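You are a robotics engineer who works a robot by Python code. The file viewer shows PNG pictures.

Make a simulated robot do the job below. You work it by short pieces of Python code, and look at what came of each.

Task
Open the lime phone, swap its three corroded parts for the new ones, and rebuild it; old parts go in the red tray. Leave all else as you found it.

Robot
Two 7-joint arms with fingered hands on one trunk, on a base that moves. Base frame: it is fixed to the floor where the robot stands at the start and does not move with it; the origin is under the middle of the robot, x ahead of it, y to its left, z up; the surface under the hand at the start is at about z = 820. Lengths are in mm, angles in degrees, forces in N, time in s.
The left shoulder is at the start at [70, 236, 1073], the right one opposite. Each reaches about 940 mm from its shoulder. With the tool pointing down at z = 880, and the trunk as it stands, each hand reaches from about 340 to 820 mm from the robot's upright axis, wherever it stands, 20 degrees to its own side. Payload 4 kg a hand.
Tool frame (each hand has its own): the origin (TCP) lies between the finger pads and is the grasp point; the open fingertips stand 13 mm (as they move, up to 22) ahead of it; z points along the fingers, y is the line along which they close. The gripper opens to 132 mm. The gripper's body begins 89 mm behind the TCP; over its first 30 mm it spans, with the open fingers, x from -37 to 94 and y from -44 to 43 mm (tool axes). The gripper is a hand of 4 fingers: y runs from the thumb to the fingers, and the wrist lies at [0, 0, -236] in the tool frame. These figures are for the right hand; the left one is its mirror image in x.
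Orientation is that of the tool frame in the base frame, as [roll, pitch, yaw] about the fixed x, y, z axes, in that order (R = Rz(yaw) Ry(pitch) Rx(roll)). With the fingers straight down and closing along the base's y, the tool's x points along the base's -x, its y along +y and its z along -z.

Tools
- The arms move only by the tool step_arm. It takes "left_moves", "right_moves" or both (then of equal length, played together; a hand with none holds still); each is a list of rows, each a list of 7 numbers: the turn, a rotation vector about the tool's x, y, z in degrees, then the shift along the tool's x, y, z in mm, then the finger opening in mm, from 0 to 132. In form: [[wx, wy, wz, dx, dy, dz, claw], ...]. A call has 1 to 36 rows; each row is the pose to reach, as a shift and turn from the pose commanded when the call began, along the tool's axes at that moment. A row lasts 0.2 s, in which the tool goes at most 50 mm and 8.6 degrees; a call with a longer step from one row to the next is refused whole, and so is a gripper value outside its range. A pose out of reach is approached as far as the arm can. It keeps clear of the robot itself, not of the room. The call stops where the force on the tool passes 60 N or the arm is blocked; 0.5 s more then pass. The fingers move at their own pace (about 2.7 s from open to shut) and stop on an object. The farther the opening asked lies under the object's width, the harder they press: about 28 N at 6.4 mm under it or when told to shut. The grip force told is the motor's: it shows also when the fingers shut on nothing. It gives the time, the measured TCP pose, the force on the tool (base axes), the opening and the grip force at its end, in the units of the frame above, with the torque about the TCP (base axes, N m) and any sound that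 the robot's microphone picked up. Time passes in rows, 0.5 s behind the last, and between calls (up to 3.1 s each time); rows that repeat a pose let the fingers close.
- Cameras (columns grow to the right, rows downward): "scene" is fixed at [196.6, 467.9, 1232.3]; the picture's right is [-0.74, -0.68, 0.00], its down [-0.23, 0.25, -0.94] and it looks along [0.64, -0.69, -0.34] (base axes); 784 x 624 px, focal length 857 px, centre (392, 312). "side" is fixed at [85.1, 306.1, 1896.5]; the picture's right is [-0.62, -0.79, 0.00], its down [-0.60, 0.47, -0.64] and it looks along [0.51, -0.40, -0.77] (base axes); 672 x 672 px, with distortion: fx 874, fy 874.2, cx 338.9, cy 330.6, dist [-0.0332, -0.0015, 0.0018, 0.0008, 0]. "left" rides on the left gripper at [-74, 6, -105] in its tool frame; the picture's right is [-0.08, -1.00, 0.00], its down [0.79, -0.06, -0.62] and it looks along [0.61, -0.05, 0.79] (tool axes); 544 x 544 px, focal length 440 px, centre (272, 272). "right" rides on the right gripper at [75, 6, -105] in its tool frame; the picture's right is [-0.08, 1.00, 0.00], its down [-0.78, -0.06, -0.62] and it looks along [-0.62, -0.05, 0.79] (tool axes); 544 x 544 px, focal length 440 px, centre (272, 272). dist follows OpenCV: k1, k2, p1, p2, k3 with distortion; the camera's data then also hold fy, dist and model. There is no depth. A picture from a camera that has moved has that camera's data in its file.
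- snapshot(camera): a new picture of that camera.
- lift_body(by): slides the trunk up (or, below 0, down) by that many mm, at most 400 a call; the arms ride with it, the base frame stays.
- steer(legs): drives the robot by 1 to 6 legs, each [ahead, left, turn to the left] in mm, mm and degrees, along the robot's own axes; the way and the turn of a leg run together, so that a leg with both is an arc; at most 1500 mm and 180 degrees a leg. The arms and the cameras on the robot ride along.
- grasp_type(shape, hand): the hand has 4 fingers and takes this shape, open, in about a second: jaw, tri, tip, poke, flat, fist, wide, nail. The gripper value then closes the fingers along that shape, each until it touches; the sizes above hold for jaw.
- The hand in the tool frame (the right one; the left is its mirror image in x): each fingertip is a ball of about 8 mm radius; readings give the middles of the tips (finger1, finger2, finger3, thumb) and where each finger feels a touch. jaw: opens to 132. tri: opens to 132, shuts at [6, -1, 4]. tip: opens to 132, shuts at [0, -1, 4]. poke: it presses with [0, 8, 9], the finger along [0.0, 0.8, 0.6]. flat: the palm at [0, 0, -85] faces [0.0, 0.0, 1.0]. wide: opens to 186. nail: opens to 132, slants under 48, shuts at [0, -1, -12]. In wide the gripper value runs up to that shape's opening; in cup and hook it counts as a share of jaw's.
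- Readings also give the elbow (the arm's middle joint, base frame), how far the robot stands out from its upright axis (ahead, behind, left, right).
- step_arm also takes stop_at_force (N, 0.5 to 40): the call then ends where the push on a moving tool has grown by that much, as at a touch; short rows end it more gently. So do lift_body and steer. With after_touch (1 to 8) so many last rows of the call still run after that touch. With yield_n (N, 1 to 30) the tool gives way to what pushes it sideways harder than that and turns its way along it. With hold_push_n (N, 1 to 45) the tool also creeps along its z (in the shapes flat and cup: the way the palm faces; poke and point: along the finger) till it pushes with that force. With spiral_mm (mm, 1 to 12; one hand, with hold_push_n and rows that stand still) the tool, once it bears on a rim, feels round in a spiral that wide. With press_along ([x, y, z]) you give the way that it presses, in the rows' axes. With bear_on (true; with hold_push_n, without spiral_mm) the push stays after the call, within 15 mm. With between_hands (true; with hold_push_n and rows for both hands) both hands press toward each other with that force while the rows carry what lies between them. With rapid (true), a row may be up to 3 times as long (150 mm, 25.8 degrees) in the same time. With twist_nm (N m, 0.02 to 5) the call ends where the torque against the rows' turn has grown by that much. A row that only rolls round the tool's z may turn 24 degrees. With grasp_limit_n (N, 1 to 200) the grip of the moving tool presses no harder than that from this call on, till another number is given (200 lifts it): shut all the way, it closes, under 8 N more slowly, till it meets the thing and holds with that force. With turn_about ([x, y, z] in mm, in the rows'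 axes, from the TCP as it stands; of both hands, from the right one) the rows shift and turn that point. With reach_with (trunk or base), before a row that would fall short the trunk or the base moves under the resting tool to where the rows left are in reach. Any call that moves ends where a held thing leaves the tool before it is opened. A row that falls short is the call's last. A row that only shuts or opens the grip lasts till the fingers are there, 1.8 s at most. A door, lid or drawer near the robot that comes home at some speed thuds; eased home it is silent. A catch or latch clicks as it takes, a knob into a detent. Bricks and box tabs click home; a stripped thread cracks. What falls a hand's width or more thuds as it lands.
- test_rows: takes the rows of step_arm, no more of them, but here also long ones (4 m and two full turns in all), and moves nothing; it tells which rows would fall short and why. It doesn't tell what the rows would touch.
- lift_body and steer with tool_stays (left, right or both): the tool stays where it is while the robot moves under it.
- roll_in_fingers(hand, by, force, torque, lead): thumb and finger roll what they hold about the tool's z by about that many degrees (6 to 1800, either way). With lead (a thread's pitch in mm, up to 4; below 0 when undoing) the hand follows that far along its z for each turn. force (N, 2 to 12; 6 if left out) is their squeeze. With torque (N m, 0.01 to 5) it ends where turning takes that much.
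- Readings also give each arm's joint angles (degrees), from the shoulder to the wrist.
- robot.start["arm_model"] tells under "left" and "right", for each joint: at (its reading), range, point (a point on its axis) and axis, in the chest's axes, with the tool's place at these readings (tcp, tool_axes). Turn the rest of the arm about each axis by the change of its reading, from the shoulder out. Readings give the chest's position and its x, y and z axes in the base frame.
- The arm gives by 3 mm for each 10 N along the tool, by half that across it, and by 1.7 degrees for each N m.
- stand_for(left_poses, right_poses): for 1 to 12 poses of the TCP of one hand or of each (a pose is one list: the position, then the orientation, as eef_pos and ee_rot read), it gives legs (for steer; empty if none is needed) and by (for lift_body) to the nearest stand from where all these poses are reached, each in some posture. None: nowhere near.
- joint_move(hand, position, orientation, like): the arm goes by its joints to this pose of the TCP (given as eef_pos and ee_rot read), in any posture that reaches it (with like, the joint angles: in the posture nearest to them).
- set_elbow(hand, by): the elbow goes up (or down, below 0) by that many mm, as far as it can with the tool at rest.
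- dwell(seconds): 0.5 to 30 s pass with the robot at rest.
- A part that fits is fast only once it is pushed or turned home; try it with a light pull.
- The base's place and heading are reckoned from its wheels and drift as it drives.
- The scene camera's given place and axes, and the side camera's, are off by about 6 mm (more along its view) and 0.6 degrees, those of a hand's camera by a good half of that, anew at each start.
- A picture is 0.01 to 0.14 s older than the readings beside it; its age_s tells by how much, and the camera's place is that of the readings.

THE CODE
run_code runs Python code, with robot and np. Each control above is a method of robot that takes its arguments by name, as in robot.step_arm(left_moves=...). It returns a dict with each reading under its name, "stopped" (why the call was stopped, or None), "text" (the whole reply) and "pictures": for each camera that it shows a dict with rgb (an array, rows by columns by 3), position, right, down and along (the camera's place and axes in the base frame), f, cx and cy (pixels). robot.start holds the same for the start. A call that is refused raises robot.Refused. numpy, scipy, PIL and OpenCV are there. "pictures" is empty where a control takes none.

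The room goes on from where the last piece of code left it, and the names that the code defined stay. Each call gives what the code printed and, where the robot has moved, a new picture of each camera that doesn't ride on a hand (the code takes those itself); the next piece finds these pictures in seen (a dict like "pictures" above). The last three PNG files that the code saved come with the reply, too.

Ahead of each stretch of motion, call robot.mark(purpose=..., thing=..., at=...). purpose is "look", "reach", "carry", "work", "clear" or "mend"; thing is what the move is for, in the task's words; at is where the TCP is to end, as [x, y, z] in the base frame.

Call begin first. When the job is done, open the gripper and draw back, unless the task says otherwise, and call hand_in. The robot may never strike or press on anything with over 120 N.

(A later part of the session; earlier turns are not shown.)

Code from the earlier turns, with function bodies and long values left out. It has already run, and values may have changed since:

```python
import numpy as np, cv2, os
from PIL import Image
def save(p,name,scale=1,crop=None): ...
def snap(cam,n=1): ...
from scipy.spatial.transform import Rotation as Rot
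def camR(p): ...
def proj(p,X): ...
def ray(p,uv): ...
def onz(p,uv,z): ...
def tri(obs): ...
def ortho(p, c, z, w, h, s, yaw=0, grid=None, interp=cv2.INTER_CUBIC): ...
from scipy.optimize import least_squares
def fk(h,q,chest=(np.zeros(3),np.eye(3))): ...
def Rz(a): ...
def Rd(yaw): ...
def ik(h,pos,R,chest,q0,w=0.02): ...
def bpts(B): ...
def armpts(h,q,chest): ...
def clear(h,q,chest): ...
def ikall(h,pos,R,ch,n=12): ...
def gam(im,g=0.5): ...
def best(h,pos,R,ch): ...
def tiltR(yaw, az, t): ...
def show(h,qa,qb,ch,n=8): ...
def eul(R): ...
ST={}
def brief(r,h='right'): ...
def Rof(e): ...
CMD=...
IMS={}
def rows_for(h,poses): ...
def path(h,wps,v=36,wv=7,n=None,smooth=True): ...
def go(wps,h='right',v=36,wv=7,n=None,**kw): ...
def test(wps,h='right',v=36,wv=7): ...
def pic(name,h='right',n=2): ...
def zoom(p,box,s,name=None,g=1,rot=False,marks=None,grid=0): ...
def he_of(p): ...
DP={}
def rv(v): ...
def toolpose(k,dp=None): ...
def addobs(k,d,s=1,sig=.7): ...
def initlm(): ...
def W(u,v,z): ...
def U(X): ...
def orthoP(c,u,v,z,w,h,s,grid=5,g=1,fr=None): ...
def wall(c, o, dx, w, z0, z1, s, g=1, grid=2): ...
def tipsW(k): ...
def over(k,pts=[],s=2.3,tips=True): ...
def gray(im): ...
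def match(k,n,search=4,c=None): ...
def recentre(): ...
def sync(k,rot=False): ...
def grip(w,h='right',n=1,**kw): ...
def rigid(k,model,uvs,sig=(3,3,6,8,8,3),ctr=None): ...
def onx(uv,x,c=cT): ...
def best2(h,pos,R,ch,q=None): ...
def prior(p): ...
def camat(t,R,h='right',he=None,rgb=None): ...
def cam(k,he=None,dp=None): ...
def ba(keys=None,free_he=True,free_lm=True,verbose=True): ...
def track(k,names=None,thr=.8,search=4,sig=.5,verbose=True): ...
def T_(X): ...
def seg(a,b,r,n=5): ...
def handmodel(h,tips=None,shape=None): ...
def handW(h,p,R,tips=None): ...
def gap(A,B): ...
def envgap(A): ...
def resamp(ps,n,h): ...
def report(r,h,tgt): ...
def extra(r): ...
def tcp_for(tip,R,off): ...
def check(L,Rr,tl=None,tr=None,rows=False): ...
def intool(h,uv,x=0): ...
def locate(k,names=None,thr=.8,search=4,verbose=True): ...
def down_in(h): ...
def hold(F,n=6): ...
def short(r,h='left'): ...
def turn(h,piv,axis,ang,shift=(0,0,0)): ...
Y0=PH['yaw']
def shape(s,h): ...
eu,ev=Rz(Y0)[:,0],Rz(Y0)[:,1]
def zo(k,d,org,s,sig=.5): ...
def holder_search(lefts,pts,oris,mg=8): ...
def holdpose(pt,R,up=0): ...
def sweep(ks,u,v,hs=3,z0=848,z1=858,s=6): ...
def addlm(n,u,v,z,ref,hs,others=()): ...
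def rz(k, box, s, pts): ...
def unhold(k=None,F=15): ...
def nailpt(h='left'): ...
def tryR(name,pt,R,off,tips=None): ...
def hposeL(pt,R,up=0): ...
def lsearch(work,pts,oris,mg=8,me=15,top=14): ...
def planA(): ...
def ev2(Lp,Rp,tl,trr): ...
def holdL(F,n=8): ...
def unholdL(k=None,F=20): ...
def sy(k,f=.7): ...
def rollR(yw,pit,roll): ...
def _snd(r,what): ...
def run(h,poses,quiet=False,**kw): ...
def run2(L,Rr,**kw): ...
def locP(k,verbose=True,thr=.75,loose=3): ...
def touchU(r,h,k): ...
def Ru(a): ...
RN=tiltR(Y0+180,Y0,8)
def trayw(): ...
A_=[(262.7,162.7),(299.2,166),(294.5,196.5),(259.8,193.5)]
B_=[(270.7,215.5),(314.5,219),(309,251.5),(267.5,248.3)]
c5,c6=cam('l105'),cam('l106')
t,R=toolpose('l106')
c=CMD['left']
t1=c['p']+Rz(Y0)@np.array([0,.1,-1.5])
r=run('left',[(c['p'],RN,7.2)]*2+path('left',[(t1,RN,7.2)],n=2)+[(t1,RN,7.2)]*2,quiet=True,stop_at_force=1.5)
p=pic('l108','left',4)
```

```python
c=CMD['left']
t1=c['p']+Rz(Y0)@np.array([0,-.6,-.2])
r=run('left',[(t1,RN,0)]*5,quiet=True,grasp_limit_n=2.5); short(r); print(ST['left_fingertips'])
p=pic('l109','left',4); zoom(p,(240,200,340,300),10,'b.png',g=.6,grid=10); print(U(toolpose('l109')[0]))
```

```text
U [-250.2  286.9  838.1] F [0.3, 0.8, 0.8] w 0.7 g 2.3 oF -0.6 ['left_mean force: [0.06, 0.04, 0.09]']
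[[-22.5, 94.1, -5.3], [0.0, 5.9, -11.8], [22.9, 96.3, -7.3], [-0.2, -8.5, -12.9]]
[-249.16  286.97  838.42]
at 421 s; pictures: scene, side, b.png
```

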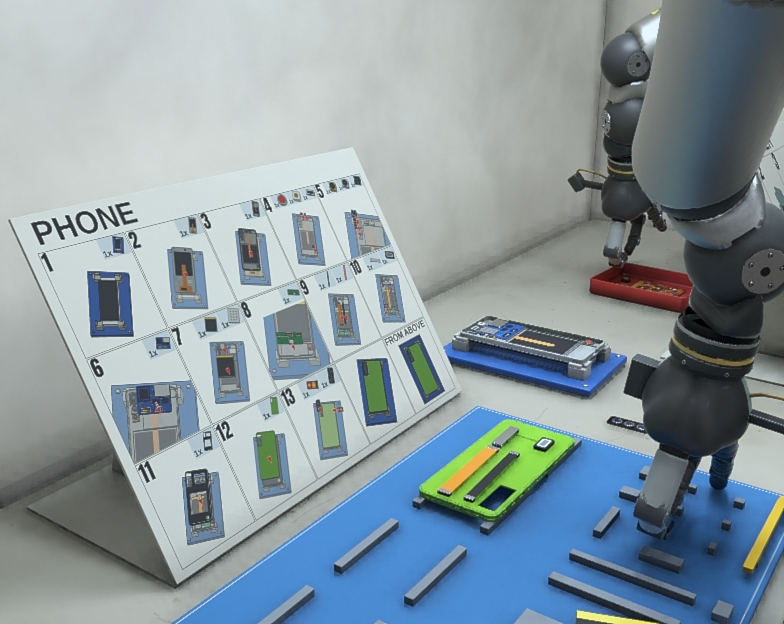

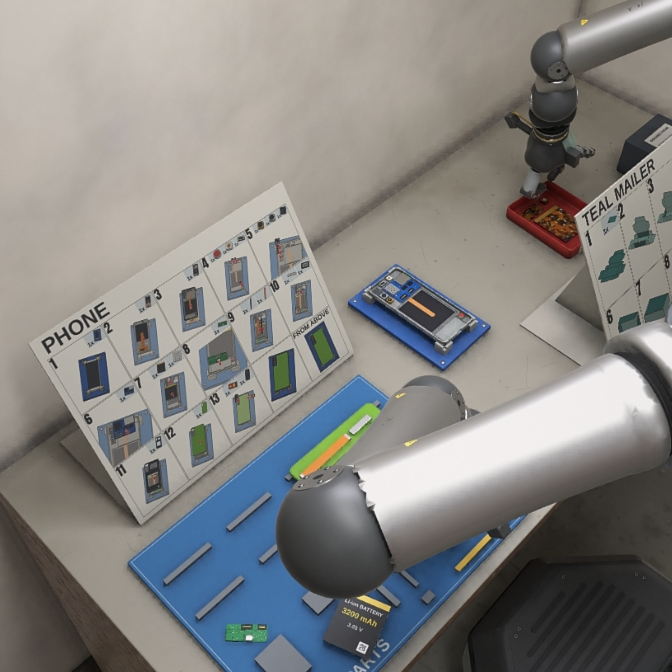

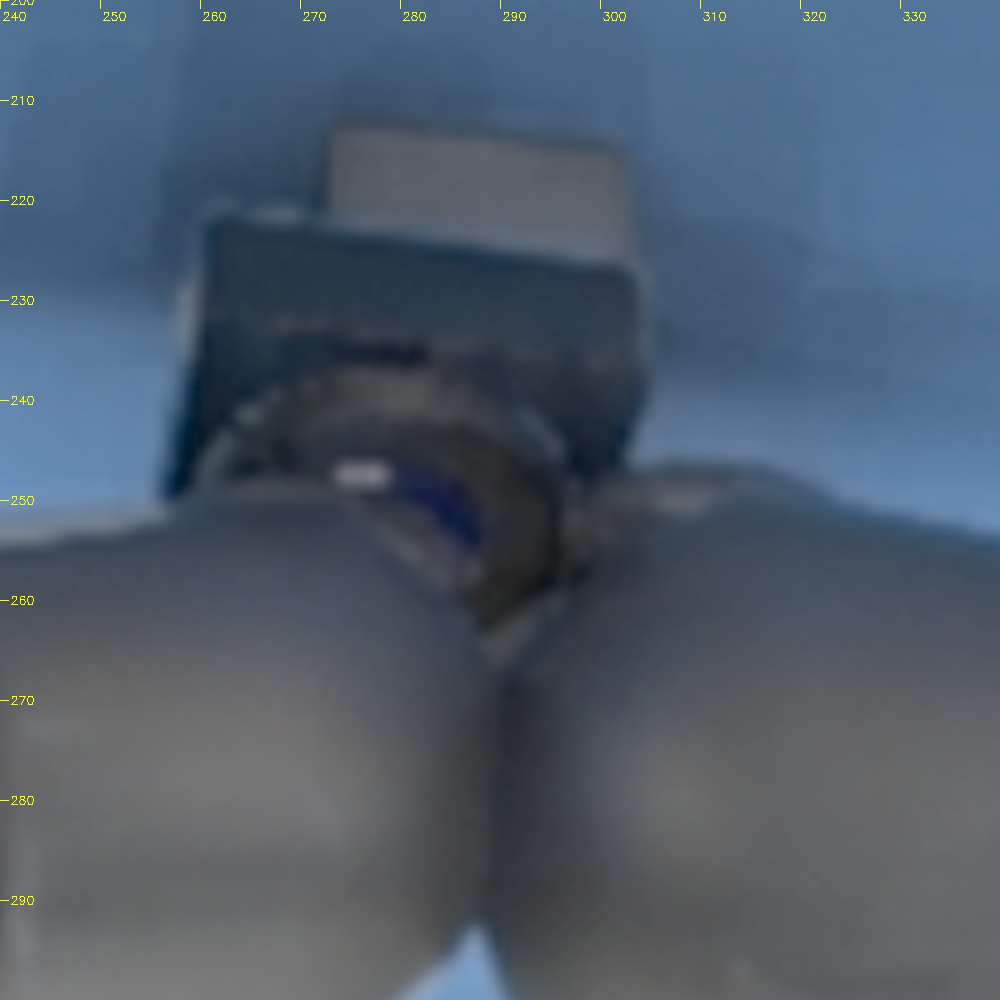

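```python
c9=cam('l109'); t,R=toolpose('l109')
nl,nr=U(onz(c9,(259.5,231.5),840.3)),U(onz(c9,(304.5,236),840.3)); print(nl,nr,np.linalg.norm(nl-nr))
ctr=(nl+nr)/2+[6.5,0,0]; print('part',ctr,'tool',U(t))
robot.mark(purpose='mend',thing='new camera',at=[float(x) for x in W(ctr[0]+3.6,ctr[1],836.7)])
want=np.array([ctr[0]+3.9,ctr[1]-.7+.5,836.7]); d=want-U(t); print('d',d)
c=CMD['left']; p0=c['p'].copy(); dW=Rz(Y0)@d
rows=[(p0+[0,0,1.2],RN,0),(p0+[0,0,1.8],RN,4),(p0+dW*[.5,.5,0]+[0,0,1.8],RN,12),(p0+dW*[1,1,0]+[0,0,1.5],RN,12),(p0+dW*[1,1,0]+[0,0,1.],RN,12),(p0+dW*[1,1,0]+[0,0,.5],RN,12)]
r=run('left',rows,quiet=True); short(r); print(ST['left_fingertips'])
p=pic('l110','left',4); zoom(p,(240,200,340,300),10,'b.png',g=.6,grid=10); print(U(toolpose('l110')[0]))
```

```text
[-258.15  279.13  840.3 ] [-257.67  291.72  840.3 ] 12.599376037070824
part [-251.41  285.42  840.3 ] tool [-249.16  286.97  838.42]
d [ 1.66 -1.75 -1.72]
U [-247.6  283.8  837.1] F [-0.2, -0.1, -0.7] w 11.4 g 0.0 oF 0.3 []
[[-22.7, 99.7, -10.5], [0.6, 13.2, -11.0], [23.0, 100.4, -10.3], [-0.3, -14.6, -12.3]]
[-246.24  284.65  838.66]
at 423 s; pictures: scene, side, b.png
```

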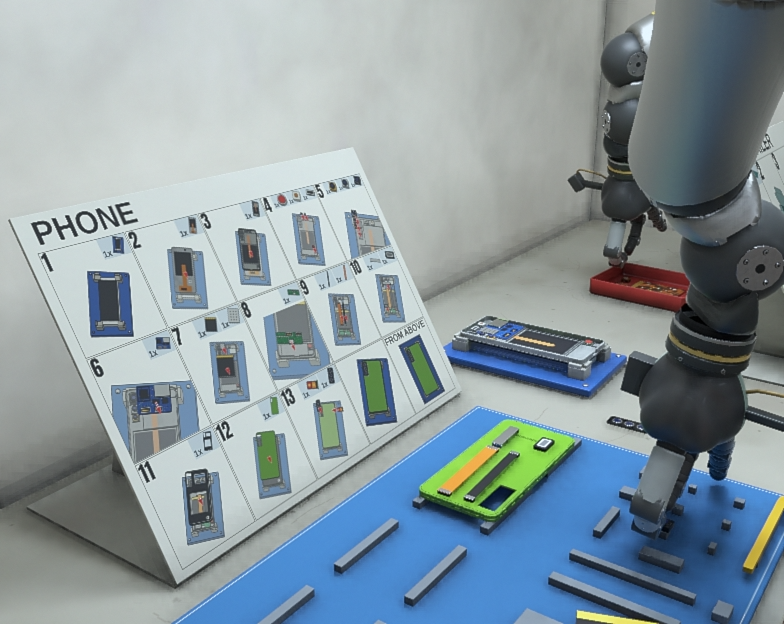

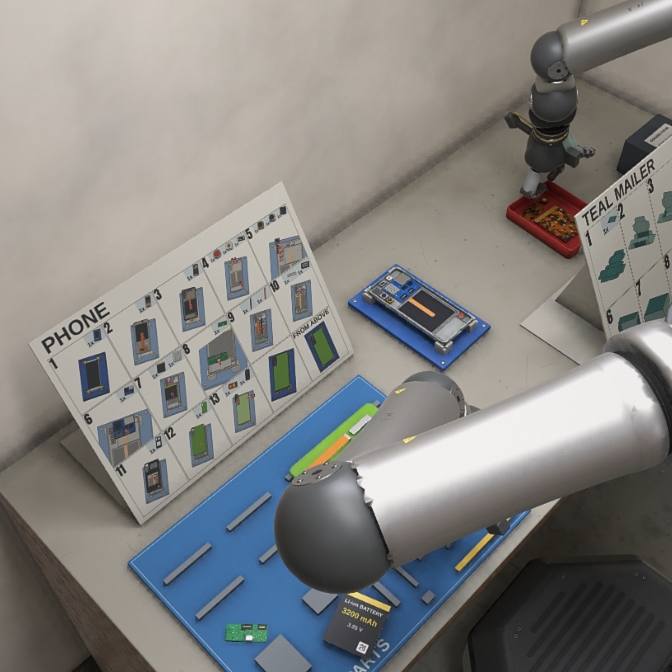

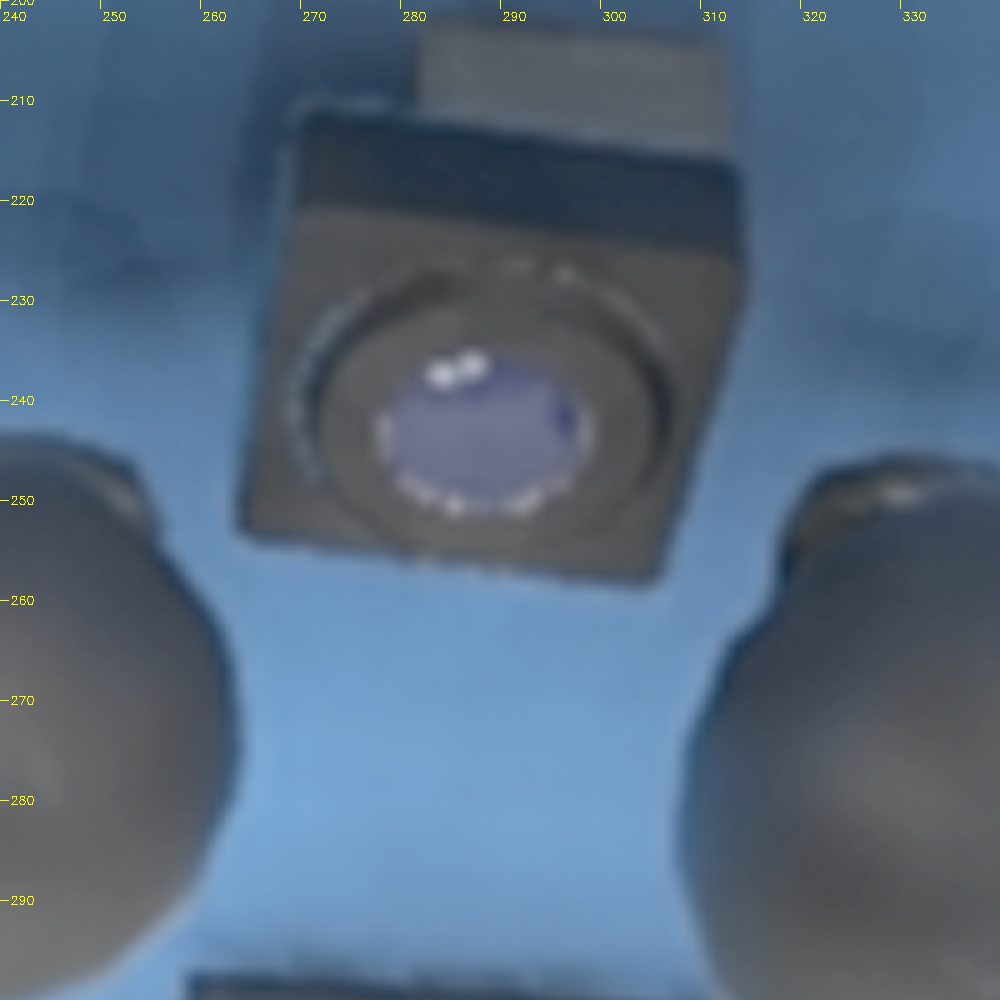

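```python
def relpose(k0,k1,z,pts=None,win=21,verbose=True,rot=True,mask=None):
    # pose of k1 from static corners of k0, taken to lie at height z
    g0=cv2.cvtColor(IMS[k0]['rgb'],cv2.COLOR_RGB2GRAY); g1=cv2.cvtColor(IMS[k1]['rgb'],cv2.COLOR_RGB2GRAY)
    if pts is None: pts=cv2.goodFeaturesToTrack(g0,80,.03,8,mask=mask).reshape(-1,2)
    pts=np.array(pts,np.float32); c0=cam(k0); X=np.array([onz(c0,q,z) for q in pts]); c1=cam(k1,dp=DP.get(k1))
    g=np.array([proj(c1,x) for x in X],np.float32).reshape(-1,2)
    n,st,er=cv2.calcOpticalFlowPyrLK(g0,g1,pts.reshape(-1,1,2),g.reshape(-1,1,2).copy(),winSize=(win,win),maxLevel=1,flags=cv2.OPTFLOW_USE_INITIAL_FLOW); n=n.reshape(-1,2); ok=st.ravel()>0
    d0=DP.get(k0,np.zeros(6))
    def f(d):
        c=cam(k1,dp=d); return np.r_[(np.array([proj(c,x) for x in X[ok]]).reshape(-1,2)-n[ok]).ravel(),(d[3:]-d0[3:])*(8 if rot else 100)]
    s=least_squares(f,np.zeros(6),loss='soft_l1',f_scale=.3); DP[k1]=s.x
    res=np.linalg.norm(f(s.x)[:-3].reshape(-1,2),axis=1)
    if verbose: print(k1,'n',ok.sum(),'med px %.2f'%np.median(res),'tool',U(toolpose(k1)[0]).round(2),'d',s.x.round(2))
    return pts,n,res
m=np.zeros((544,544),np.uint8); m[20:235,10:535]=255; m[195:,245:325]=0
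DP['l108']=np.zeros(6); print(U(toolpose('l108')[0]))
for k in ('l106','l107','l109','l110'): pts,n,res=relpose('l108',k,833.,mask=m)
zoom(IMS['l108'],(0,0,544,544),1.6,'a.png',marks=pts)
C_=[(268.7,220.5),(314.8,225.8),(305.8,259),(263.5,254)]
for z in (837,838.6,840.3):
    Q=np.array([U(onz(cam('l110'),b,z)) for b in C_]); print(z,Q.mean(0).round(2),[round(float(np.linalg.norm(Q[i]-Q[(i+1)%4])),2) for i in range(4)],'yaw',np.degrees(np.arctan2(*(Q[2]+Q[3]-Q[0]-Q[1])[[1,0]])).round(1),np.degrees(np.arctan2(*(Q[1]+Q[2]-Q[0]-Q[3])[[1,0]])).round(1))
```

```text
[-248.55  288.7   839.02]
l106 n 24 med px 0.72 tool [-247.92  285.56  845.03] d [ 0.63 -0.83  0.69 -0.02  0.01  0.01]
l107 n 24 med px 0.78 tool [-247.78  286.14  840.2 ] d [ 0.62 -0.61  0.14 -0.01  0.01  0.05]
l109 n 24 med px 1.09 tool [-248.94  286.86  838.5 ] d [ 0.24 -0.07  0.08 -0.01  0.    0.04]
l110 n 24 med px 1.19 tool [-245.57  284.51  839.32] d [ 0.68 -0.04  0.65 -0.    0.01  0.15]
837 [-248.23  285.33  837.  ] [13.24, 13.41, 13.09, 13.24] yaw -2.8 86.6
838.6 [-249.67  285.16  838.6 ] [13.02, 13.19, 12.87, 13.02] yaw -2.8 86.6
840.3 [-251.19  284.98  840.3 ] [12.79, 12.95, 12.64, 12.78] yaw -2.8 86.6
at 423 s; pictures: a.png
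```

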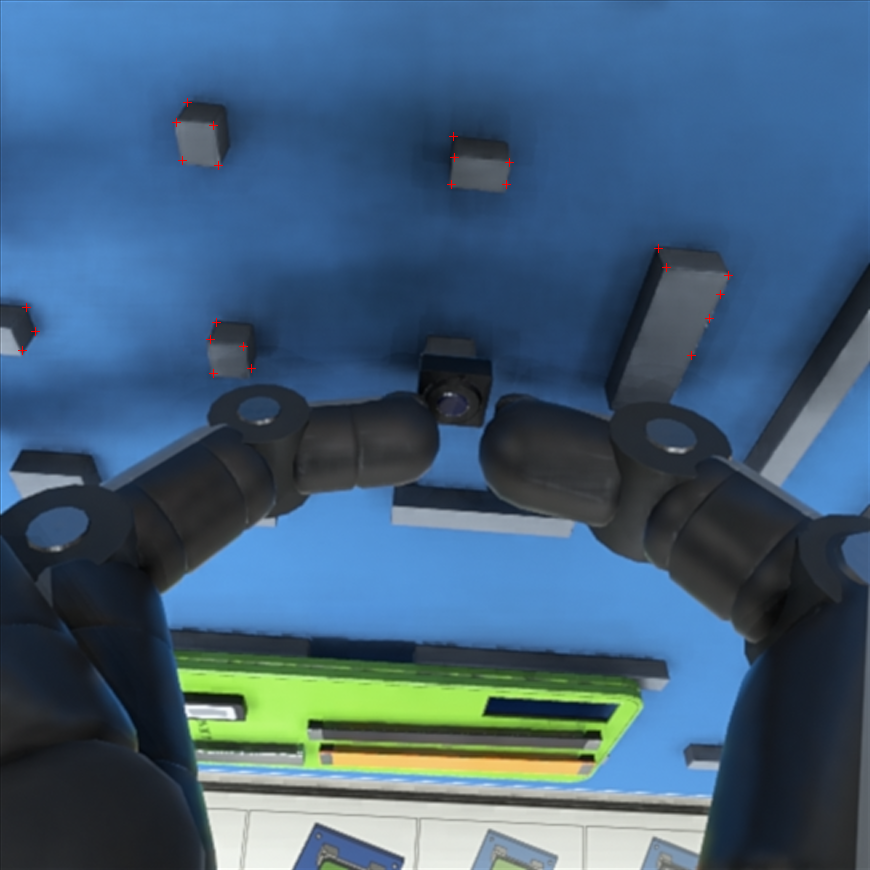

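```python
c=CMD['left']
t1=c['p']+Rz(Y0)@np.array([-1.8,.5,-2.4])
r=run('left',path('left',[(t1,RN,12)],n=3)+[(t1,RN,12)],quiet=True,stop_at_force=1.5); short(r); print(ST['left_fingertips'])
p=pic('l111','left',4); zoom(p,(240,200,340,300),10,'b.png',g=.6,grid=10); print(U(toolpose('l111')[0])); _=relpose('l108','l111',833.,mask=m)
```

```text
U [-251.5  286.1  835.2] F [-0.1, 0.1, -0.4] w 11.4 g 0.1 oF -0.4 []
[[-23.0, 103.0, -11.3], [0.6, 13.2, -11.0], [23.0, 100.4, -10.3], [-0.3, -14.6, -12.3]]
[-249.53  286.05  836.08]
l111 n 24 med px 0.76 tool [-248.68  285.64  836.58] d [ 0.9  -0.27  0.51  0.   -0.01 -0.08]
at 424 s; pictures: scene, side, b.png
```

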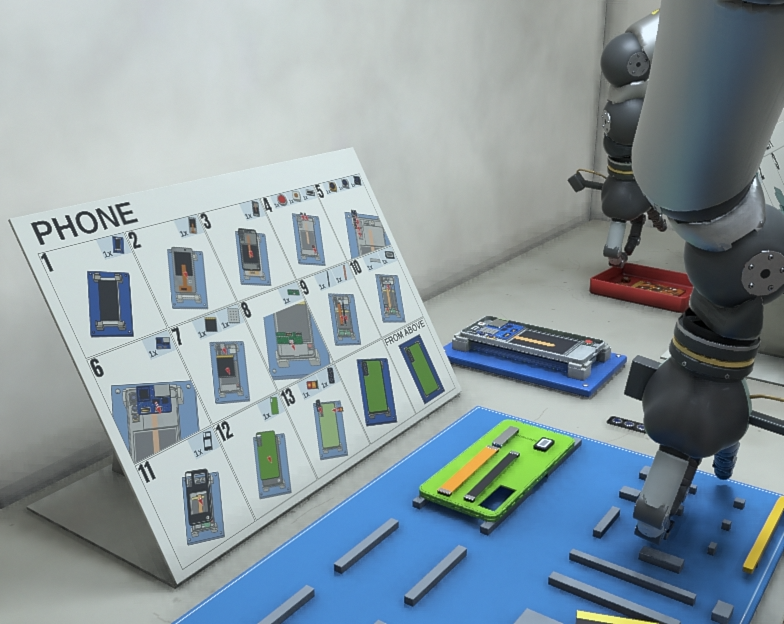

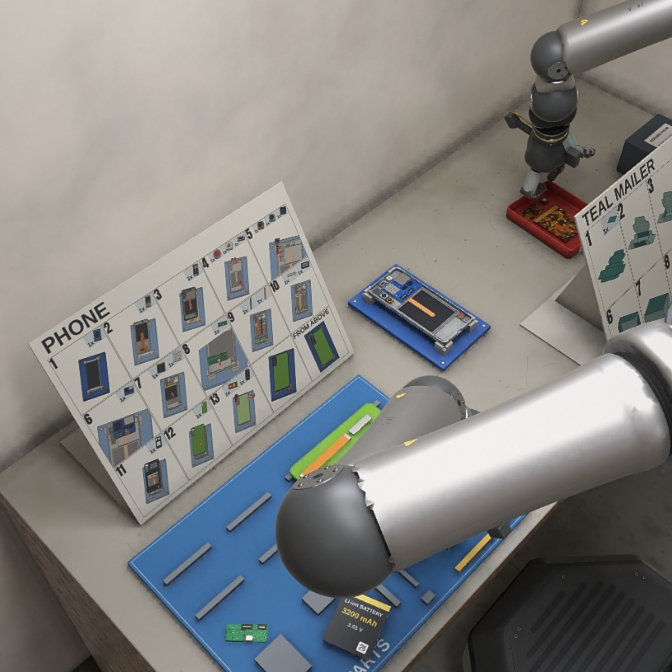

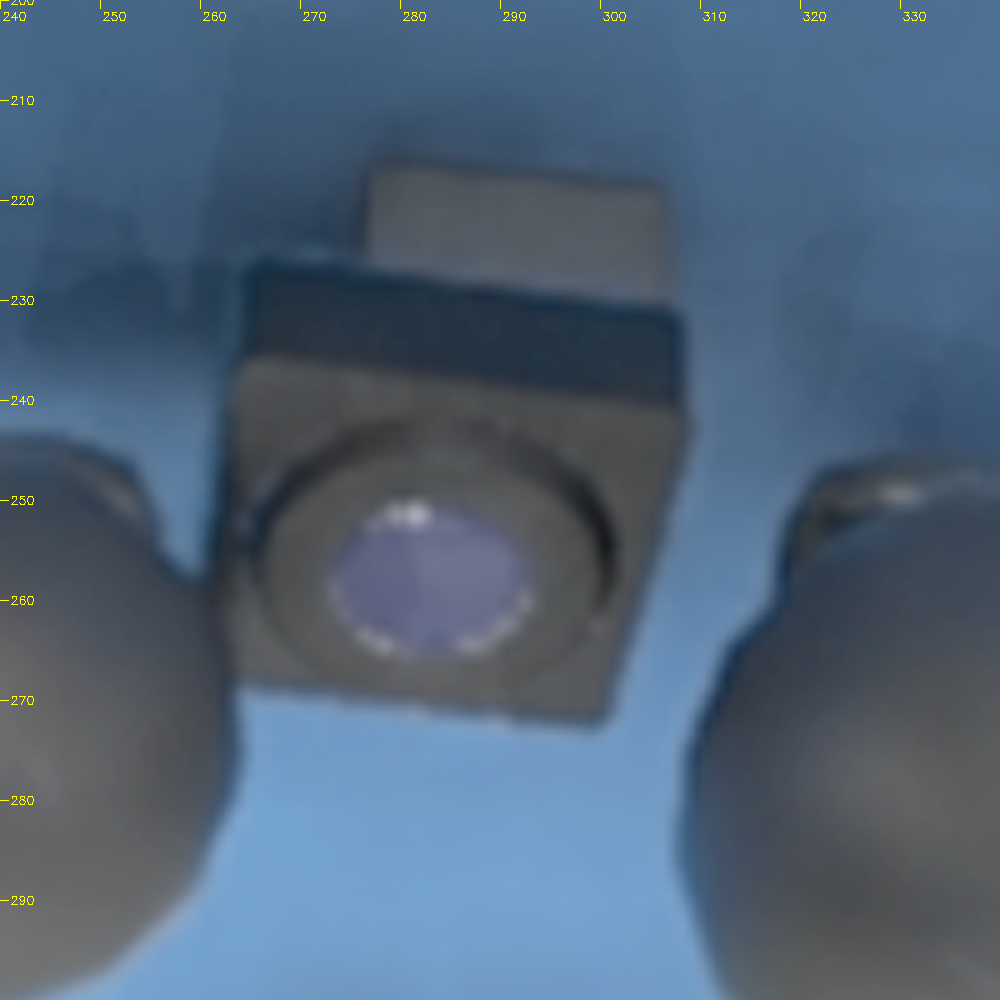

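```python
c=CMD['left']; robot.mark(purpose='reach',thing='new camera',at=[float(x) for x in ST['left_eef_pos']])
r=run('left',[(c['p'],RN,0)]*5,quiet=True,grasp_limit_n=2.5); short(r); print(ST['left_fingertips'])
p=pic('l112','left',4); zoom(p,(240,200,340,300),10,'b.png',g=.6,grid=10); print(U(toolpose('l112')[0])); _=relpose('l108','l112',833.,mask=m)
```

```text
U [-251.4  286.1  835.2] F [0.5, -0.6, 0.9] w 6.9 g 2.8 oF -0.1 ['left_mean force: [0.1, -0.05, 0.33]', 'left_touch: [-, [-1.1, 6.2, -4.4], -, [-1.7, -7.2, -4.0]]']
[[-22.8, 95.7, -6.4], [0.1, 11.8, -11.0], [23.2, 95.6, -6.9], [0.8, -12.6, -12.7]]
[-249.43  286.04  836.12]
l112 n 24 med px 0.79 tool [-248.8   285.72  836.88] d [ 0.67 -0.22  0.77 -0.    0.    0.11]
at 426 s; pictures: scene, side, b.png
```

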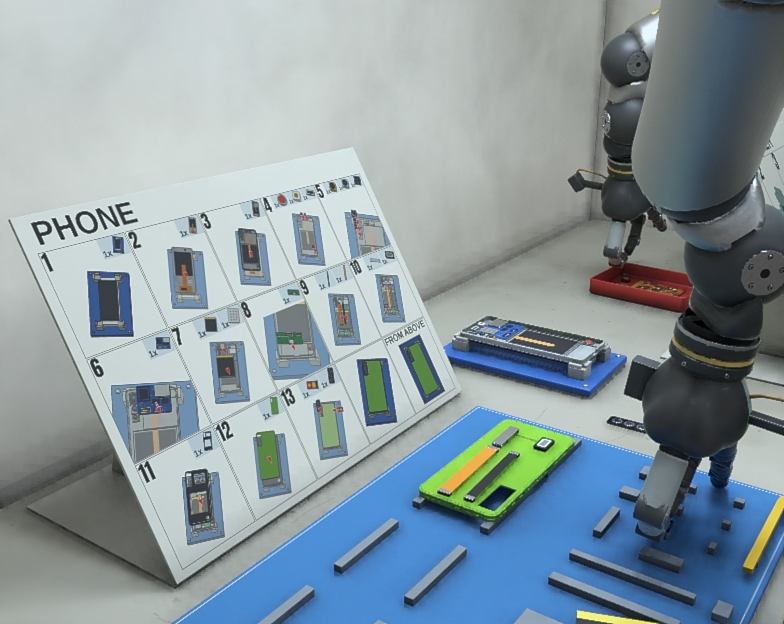

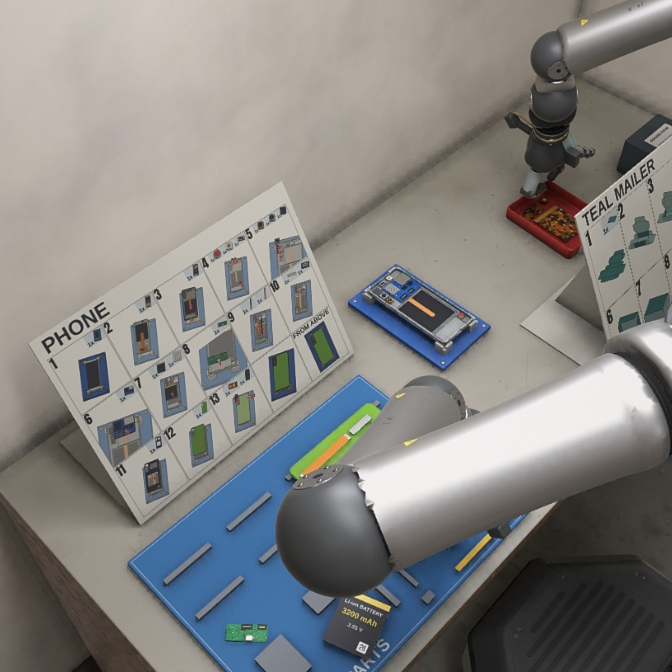

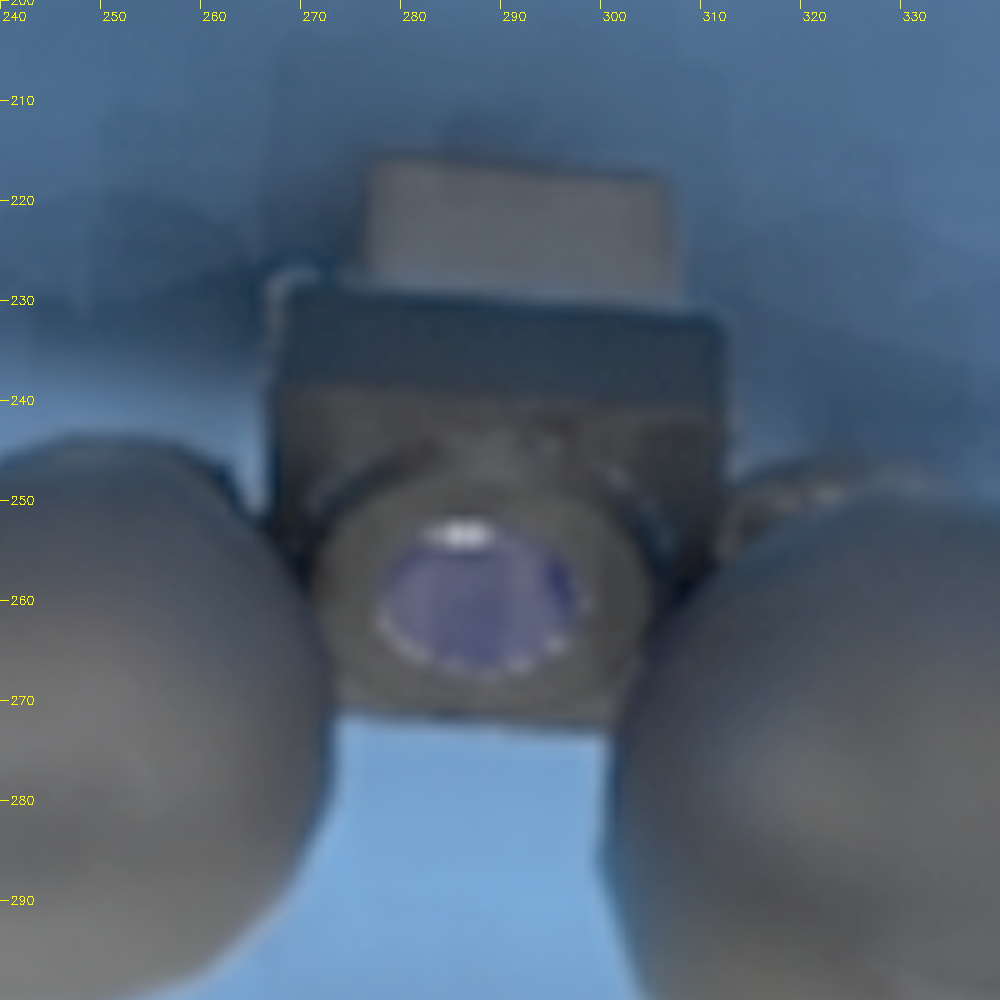

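```python
t,R=toolpose('l112'); c2_=cam('l112')
nl,nr=onz(c2_,(267.3,238.5),840.2),onz(c2_,(313,241),840.2); ctrW=(nl+nr)/2+eu*6.45
offN=R.T@(ctrW-t); print('top centre in tool',offN,np.linalg.norm(nl-nr),U(nr)-U(nl))
tnl=np.array(ST['left_fingertips'])
pSeat=tcp_for(W(69.1,26.3,854.5),RN,offN); print(U(pSeat))
c=CMD['left']; p0=c['p'].copy()
robot.mark(purpose='carry',thing='new camera',at=[float(x) for x in pSeat])
Lp=[(p0+[0,0,d],RN,0) for d in (1.5,4,9,17)]
r=run('left',Lp,quiet=True); short(r)
Lp=path('left',[(W(-235,268,890),RN,0),(W(-70,70,895),RN,0),(pSeat+[0,0,32]-eu*22,RN,0),(pSeat+[0,0,14],RN,0)],v=30)
Rp=[(CMD['right']['p'],CMD['right']['R'],CMD['right']['w'])]
ok=check(Lp,Rp,tnl,None,rows=True); ev2(Lp,Rp,tnl,None)
p=pic('l113','left',2); zoom(p,(240,200,340,300),10,'b.png',g=.6,grid=10)
```

```text
top centre in tool [-1.09 -0.77 -3.51] 12.684708605535088 [-0.3  12.68  0.  ]
[ 70.67  25.53 851.18]
U [-250.3  285.5  852.1] F [0.1, 0.4, -0.4] w 6.9 g 3.0 oF 0.1 ['left_touch: [-, [-2.0, 5.8, -3.9], -, [-0.9, -6.9, -4.0]]']
rows 18 hand gap min 217 end 219 env L 37 R 142
['every row is in reach']
n 18 gap [528, 517, 495, 468, 440, 413, 385, 358, 332, 305, 279, 259, 246, 235, 225, 217, 218, 219]
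 env 37 arm 210 clrL 67 clrR 125
at 427 s; pictures: scene, side, b.png
```

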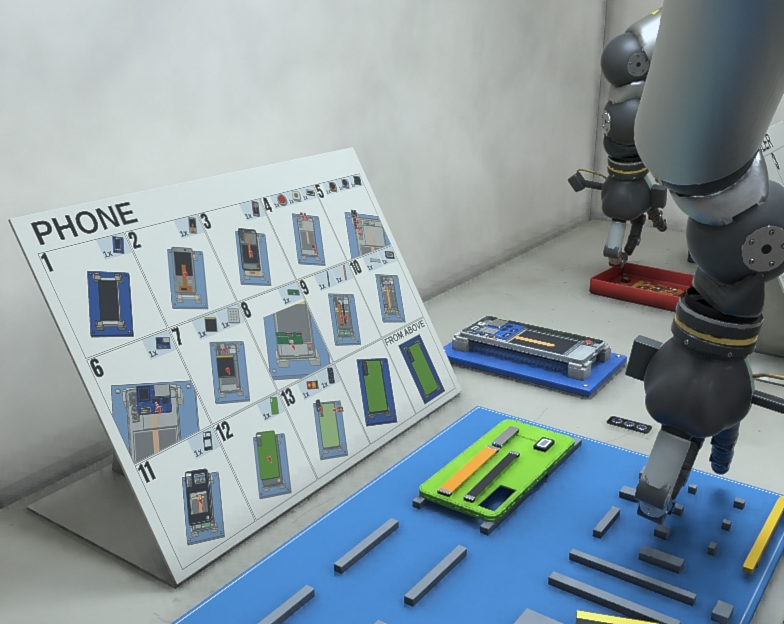

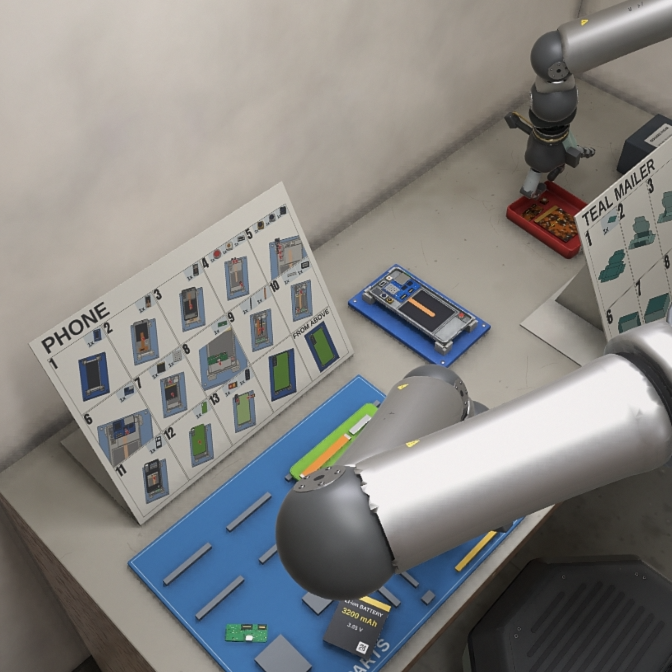

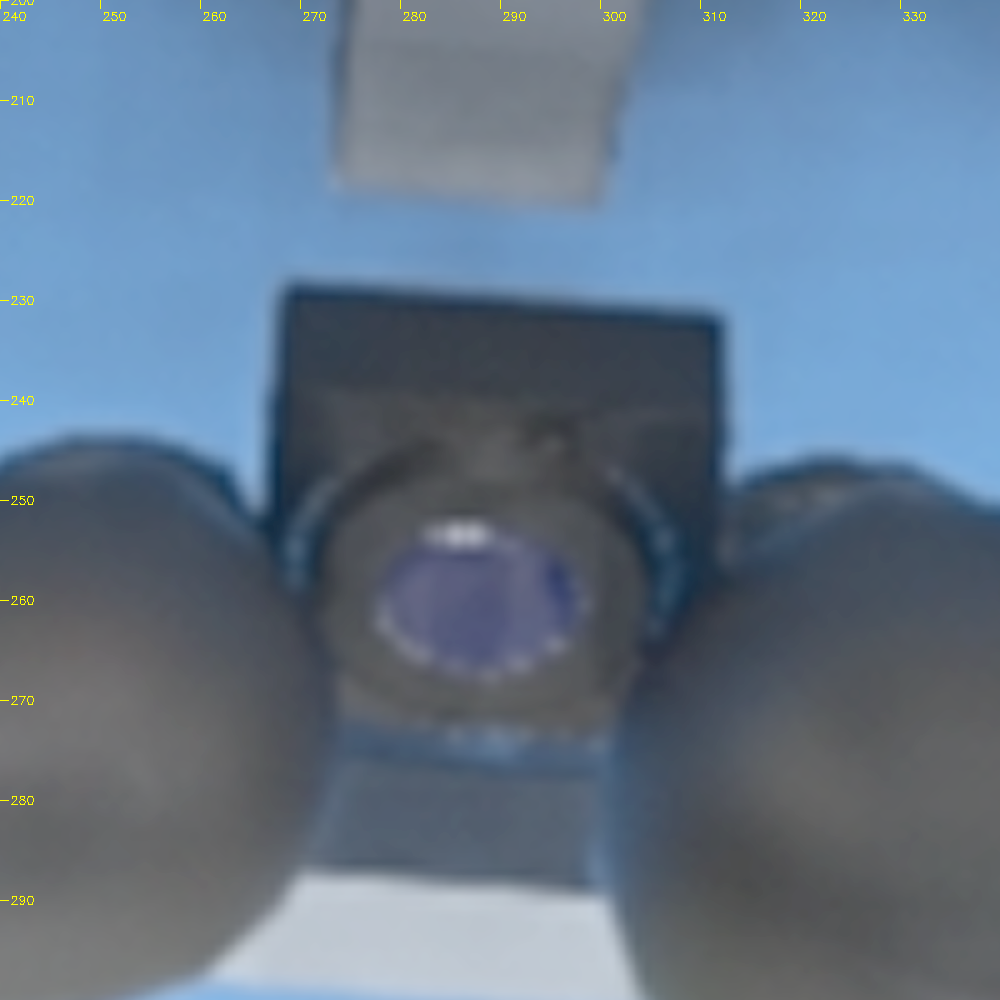

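```python
offN=np.array([-1.6,-.7,-4.3])
RS=Ru(5)@Rz(-1.3)@RN
pSeat=tcp_for(W(69.1,26.3,855.1),RS,offN); print(U(pSeat))
Lp=path('left',[(W(-235,268,890),RN,0),(W(-70,70,898),RS,0),(pSeat+[0,0,34]-eu*22,RS,0),(pSeat+[0,0,13],RS,0)],v=30)
ok=check(Lp,Rp,tnl,None,rows=True)
if ok:
    r=run('left',Lp,quiet=True); short(r)
    p=pic('l114','left',5); zoom(p,(0,0,544,544),1.6,'a.png',g=.8,grid=50); zoom(p,(220,160,360,300),7,'b.png',g=.6,grid=10)
    locate('l114')
```

```text
[ 71.27  25.91 851.01]
rows 18 hand gap min 218 end 221 env L 41 R 142
['every row is in reach']
U [ 68.9  27.  864.1] F [0.1, -0.2, 1.0] w 6.9 g 2.4 oF 1.1 ['left_touch: [-, [-0.9, 5.6, -3.8], -, [-1.2, -6.6, -4.0]]']
l114 S3(1.4,0.1)0.85 D3(1.4,-0.4)0.98 CHP(1.1,-0.6)0.87 KB(1.3,-0.8)0.89 KO(1.1,-1.1)0.86 CH2(1.3,-0.8)0.81 c2(0.9,-0.5)0.94 c3(0.9,-0.6)0.91
l114 [-0.89  0.41 -0.34  0.07  0.   -0.16] n 8 rms px 0.86 [('S3', 1.5), ('KO', 1.5)]
  tool U [ 68.83  26.94 864.03] rot err [ 0.23 -0.11  0.07]
at 431 s; pictures: scene, side, a.png, b.png
```

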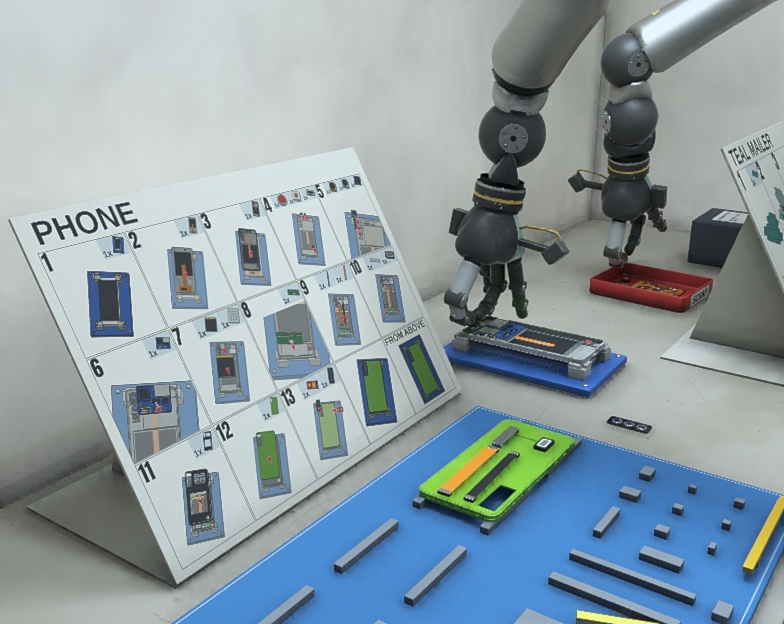

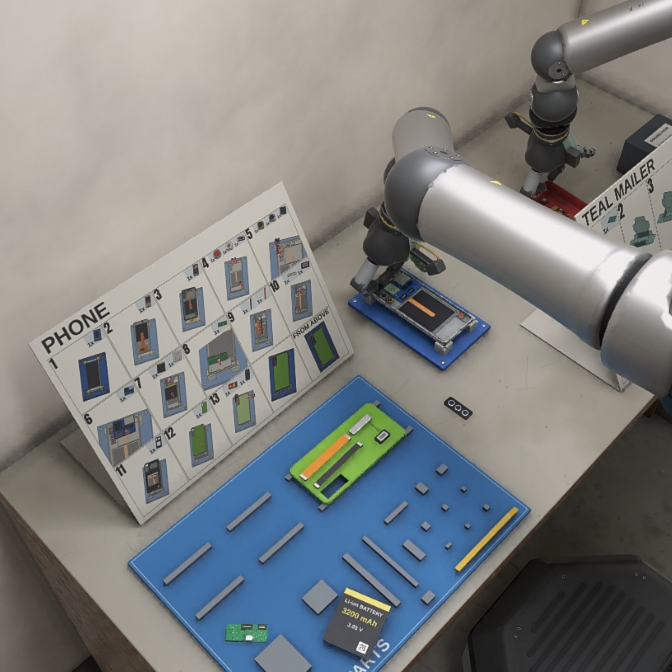

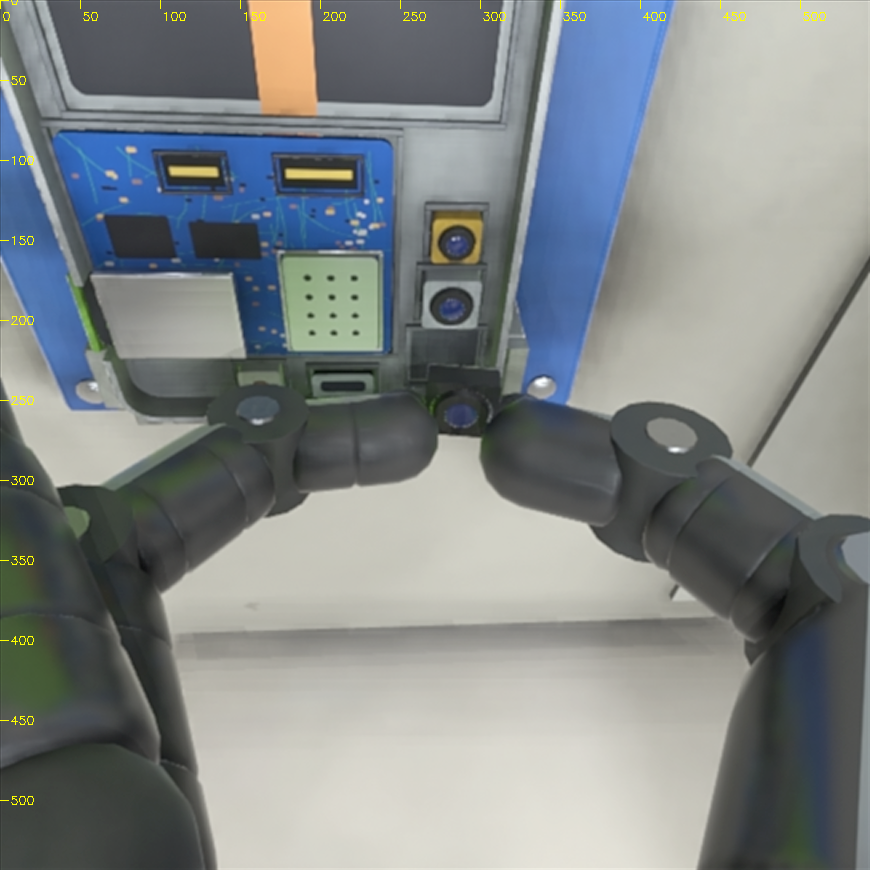

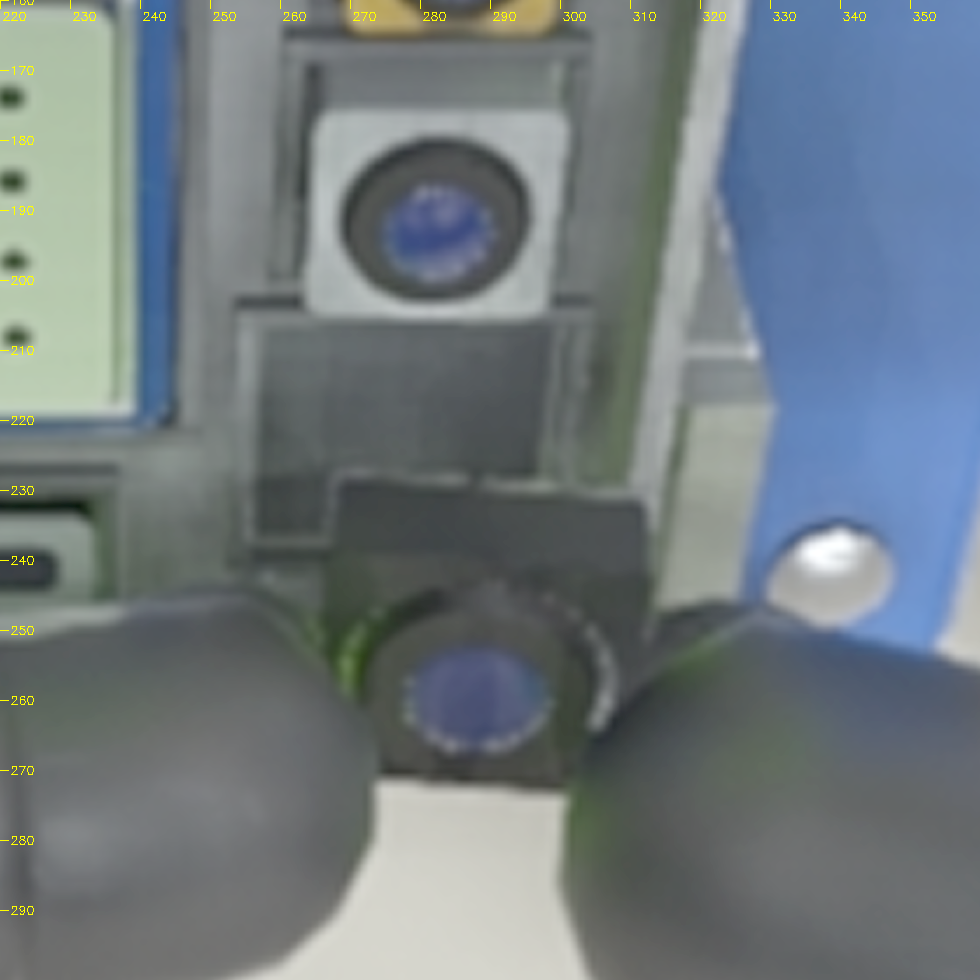

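```python
locP('l114')
c=cam('l114'); t,R=toolpose('l114')
Image.fromarray(orthoP(c,64,26,851.2,26,34,28,grid=2,g=.8)).save('a.png')
# part: pose in tool frame from its edges
Rpart=(RN.T@Rz(Y0+1.35))  # part axes (u,v,z) in the tool frame at pick-up
cT_=camat(np.zeros(3),np.eye(3),'left')
def pf(x,S):
    Rq=Rpart@Rot.from_rotvec(np.radians(x[3:6])).as_matrix(); h=x[6]
    P=lambda a,b,c_: proj(cT_,x[:3]+Rq@np.array([a*S/2,b*S/2,c_]))
    r=[P(-1,-1,-h)-(268,228.5),P(-1,1,-h)-(312.3,231.3),P(-1,-1,0)-(267.2,238.5),P(-1,1,0)-(312.8,241),P(0,0,1.2)-(288,260.3)]
    a,b=P(1,-1,0),P(1,1,0); r.append([np.interp(273,[a[0],b[0]],[a[1],b[1]])-271.5,np.interp(301,[a[0],b[0]],[a[1],b[1]])-273])
    return np.r_[np.concatenate(r),x[3:5]*.3,(h-4.1)*2]
for S in (12.6,12.8,13):
    s=least_squares(pf,[-1,-.7,-4,0,0,0,4.1],args=(S,)); print(S,s.x.round(2),np.abs(s.fun).max().round(2),U(t+R@s.x[:3]).round(2))
```

```text
l114 CHP(-0.0,0.1)0.87 KB(0.2,-0.0)0.89 KO(0.0,-0.4)0.86 CH2(0.1,-0.0)0.81 c2(-0.2,0.0)0.94 c3(-0.1,0.0)0.91
l114 [-0.79  0.32 -0.23  0.05 -0.07 -0.47] n 6 rms px 0.57 []
  tool U [ 68.91  26.83 864.14] rot err [ 0.21 -0.19 -0.25]
12.6 [-1.83 -0.8  -4.64  0.33 -0.88 -0.5   4.24] 0.71 [ 66.45  27.3  868.54]
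12.8 [-0.72 -0.94 -3.11  0.31 -0.86 -0.52  4.28] 0.76 [ 67.78  27.53 867.2 ]
13 [ 0.39 -1.09 -1.58  0.29 -0.84 -0.54  4.32] 0.81 [ 69.1   27.76 865.85]
at 431 s; pictures: a.png
```

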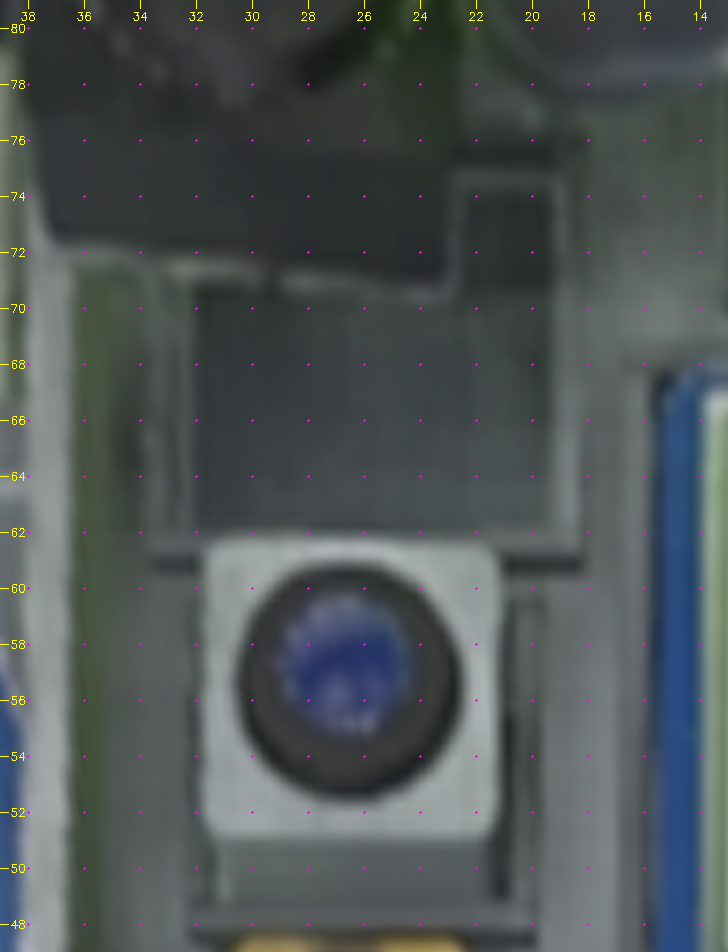

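```python
offN=np.array([-.17,-1.0,-2.35]); SEAT=np.array([68.85,26.0,855.1])
c=CMD['left']; d=SEAT-U(t+R@offN); print(d)
t1=c['p']+Rz(Y0)@np.array([d[0],d[1],d[2]+3.5])
r=run('left',path('left',[(t1,RS,0)],n=5)+[(t1,RS,0)]*2,quiet=True,stop_at_force=1.5); short(r)
p=pic('l115','left',5); zoom(p,(230,180,350,290),8,'b.png',g=.6,grid=10); t,R=locP('l115'); print('part',U(t+R@offN).round(2))
```

```text
[  0.42  -1.63 -11.43]
U [ 67.8  23.4 855.5] F [0.7, -0.4, -0.5] w 6.9 g 2.5 oF -0.2 ['left_mean force: [-0.14, 0.01, -0.09]', 'left_touch: [-, [-1.0, 5.7, -3.9], -, [-0.9, -6.9, -4.2]]']
l115 CHP(0.7,-1.0)0.87 KB(1.0,-1.2)0.88 KO(0.7,-1.6)0.84 CH2(0.8,-1.1)0.80 c2(0.5,-1.2)0.90 c3(0.5,-1.2)0.91
l115 [-0.83  0.89  0.27 -0.04 -0.06 -0.44] n 6 rms px 0.64 [('KO', 1.3)]
  tool U [ 68.5   25.39 856.97] rot err [ 0.14 -0.21 -0.2 ]
part [ 68.02  26.2  859.35]
at 433 s; pictures: scene, side, b.png
```

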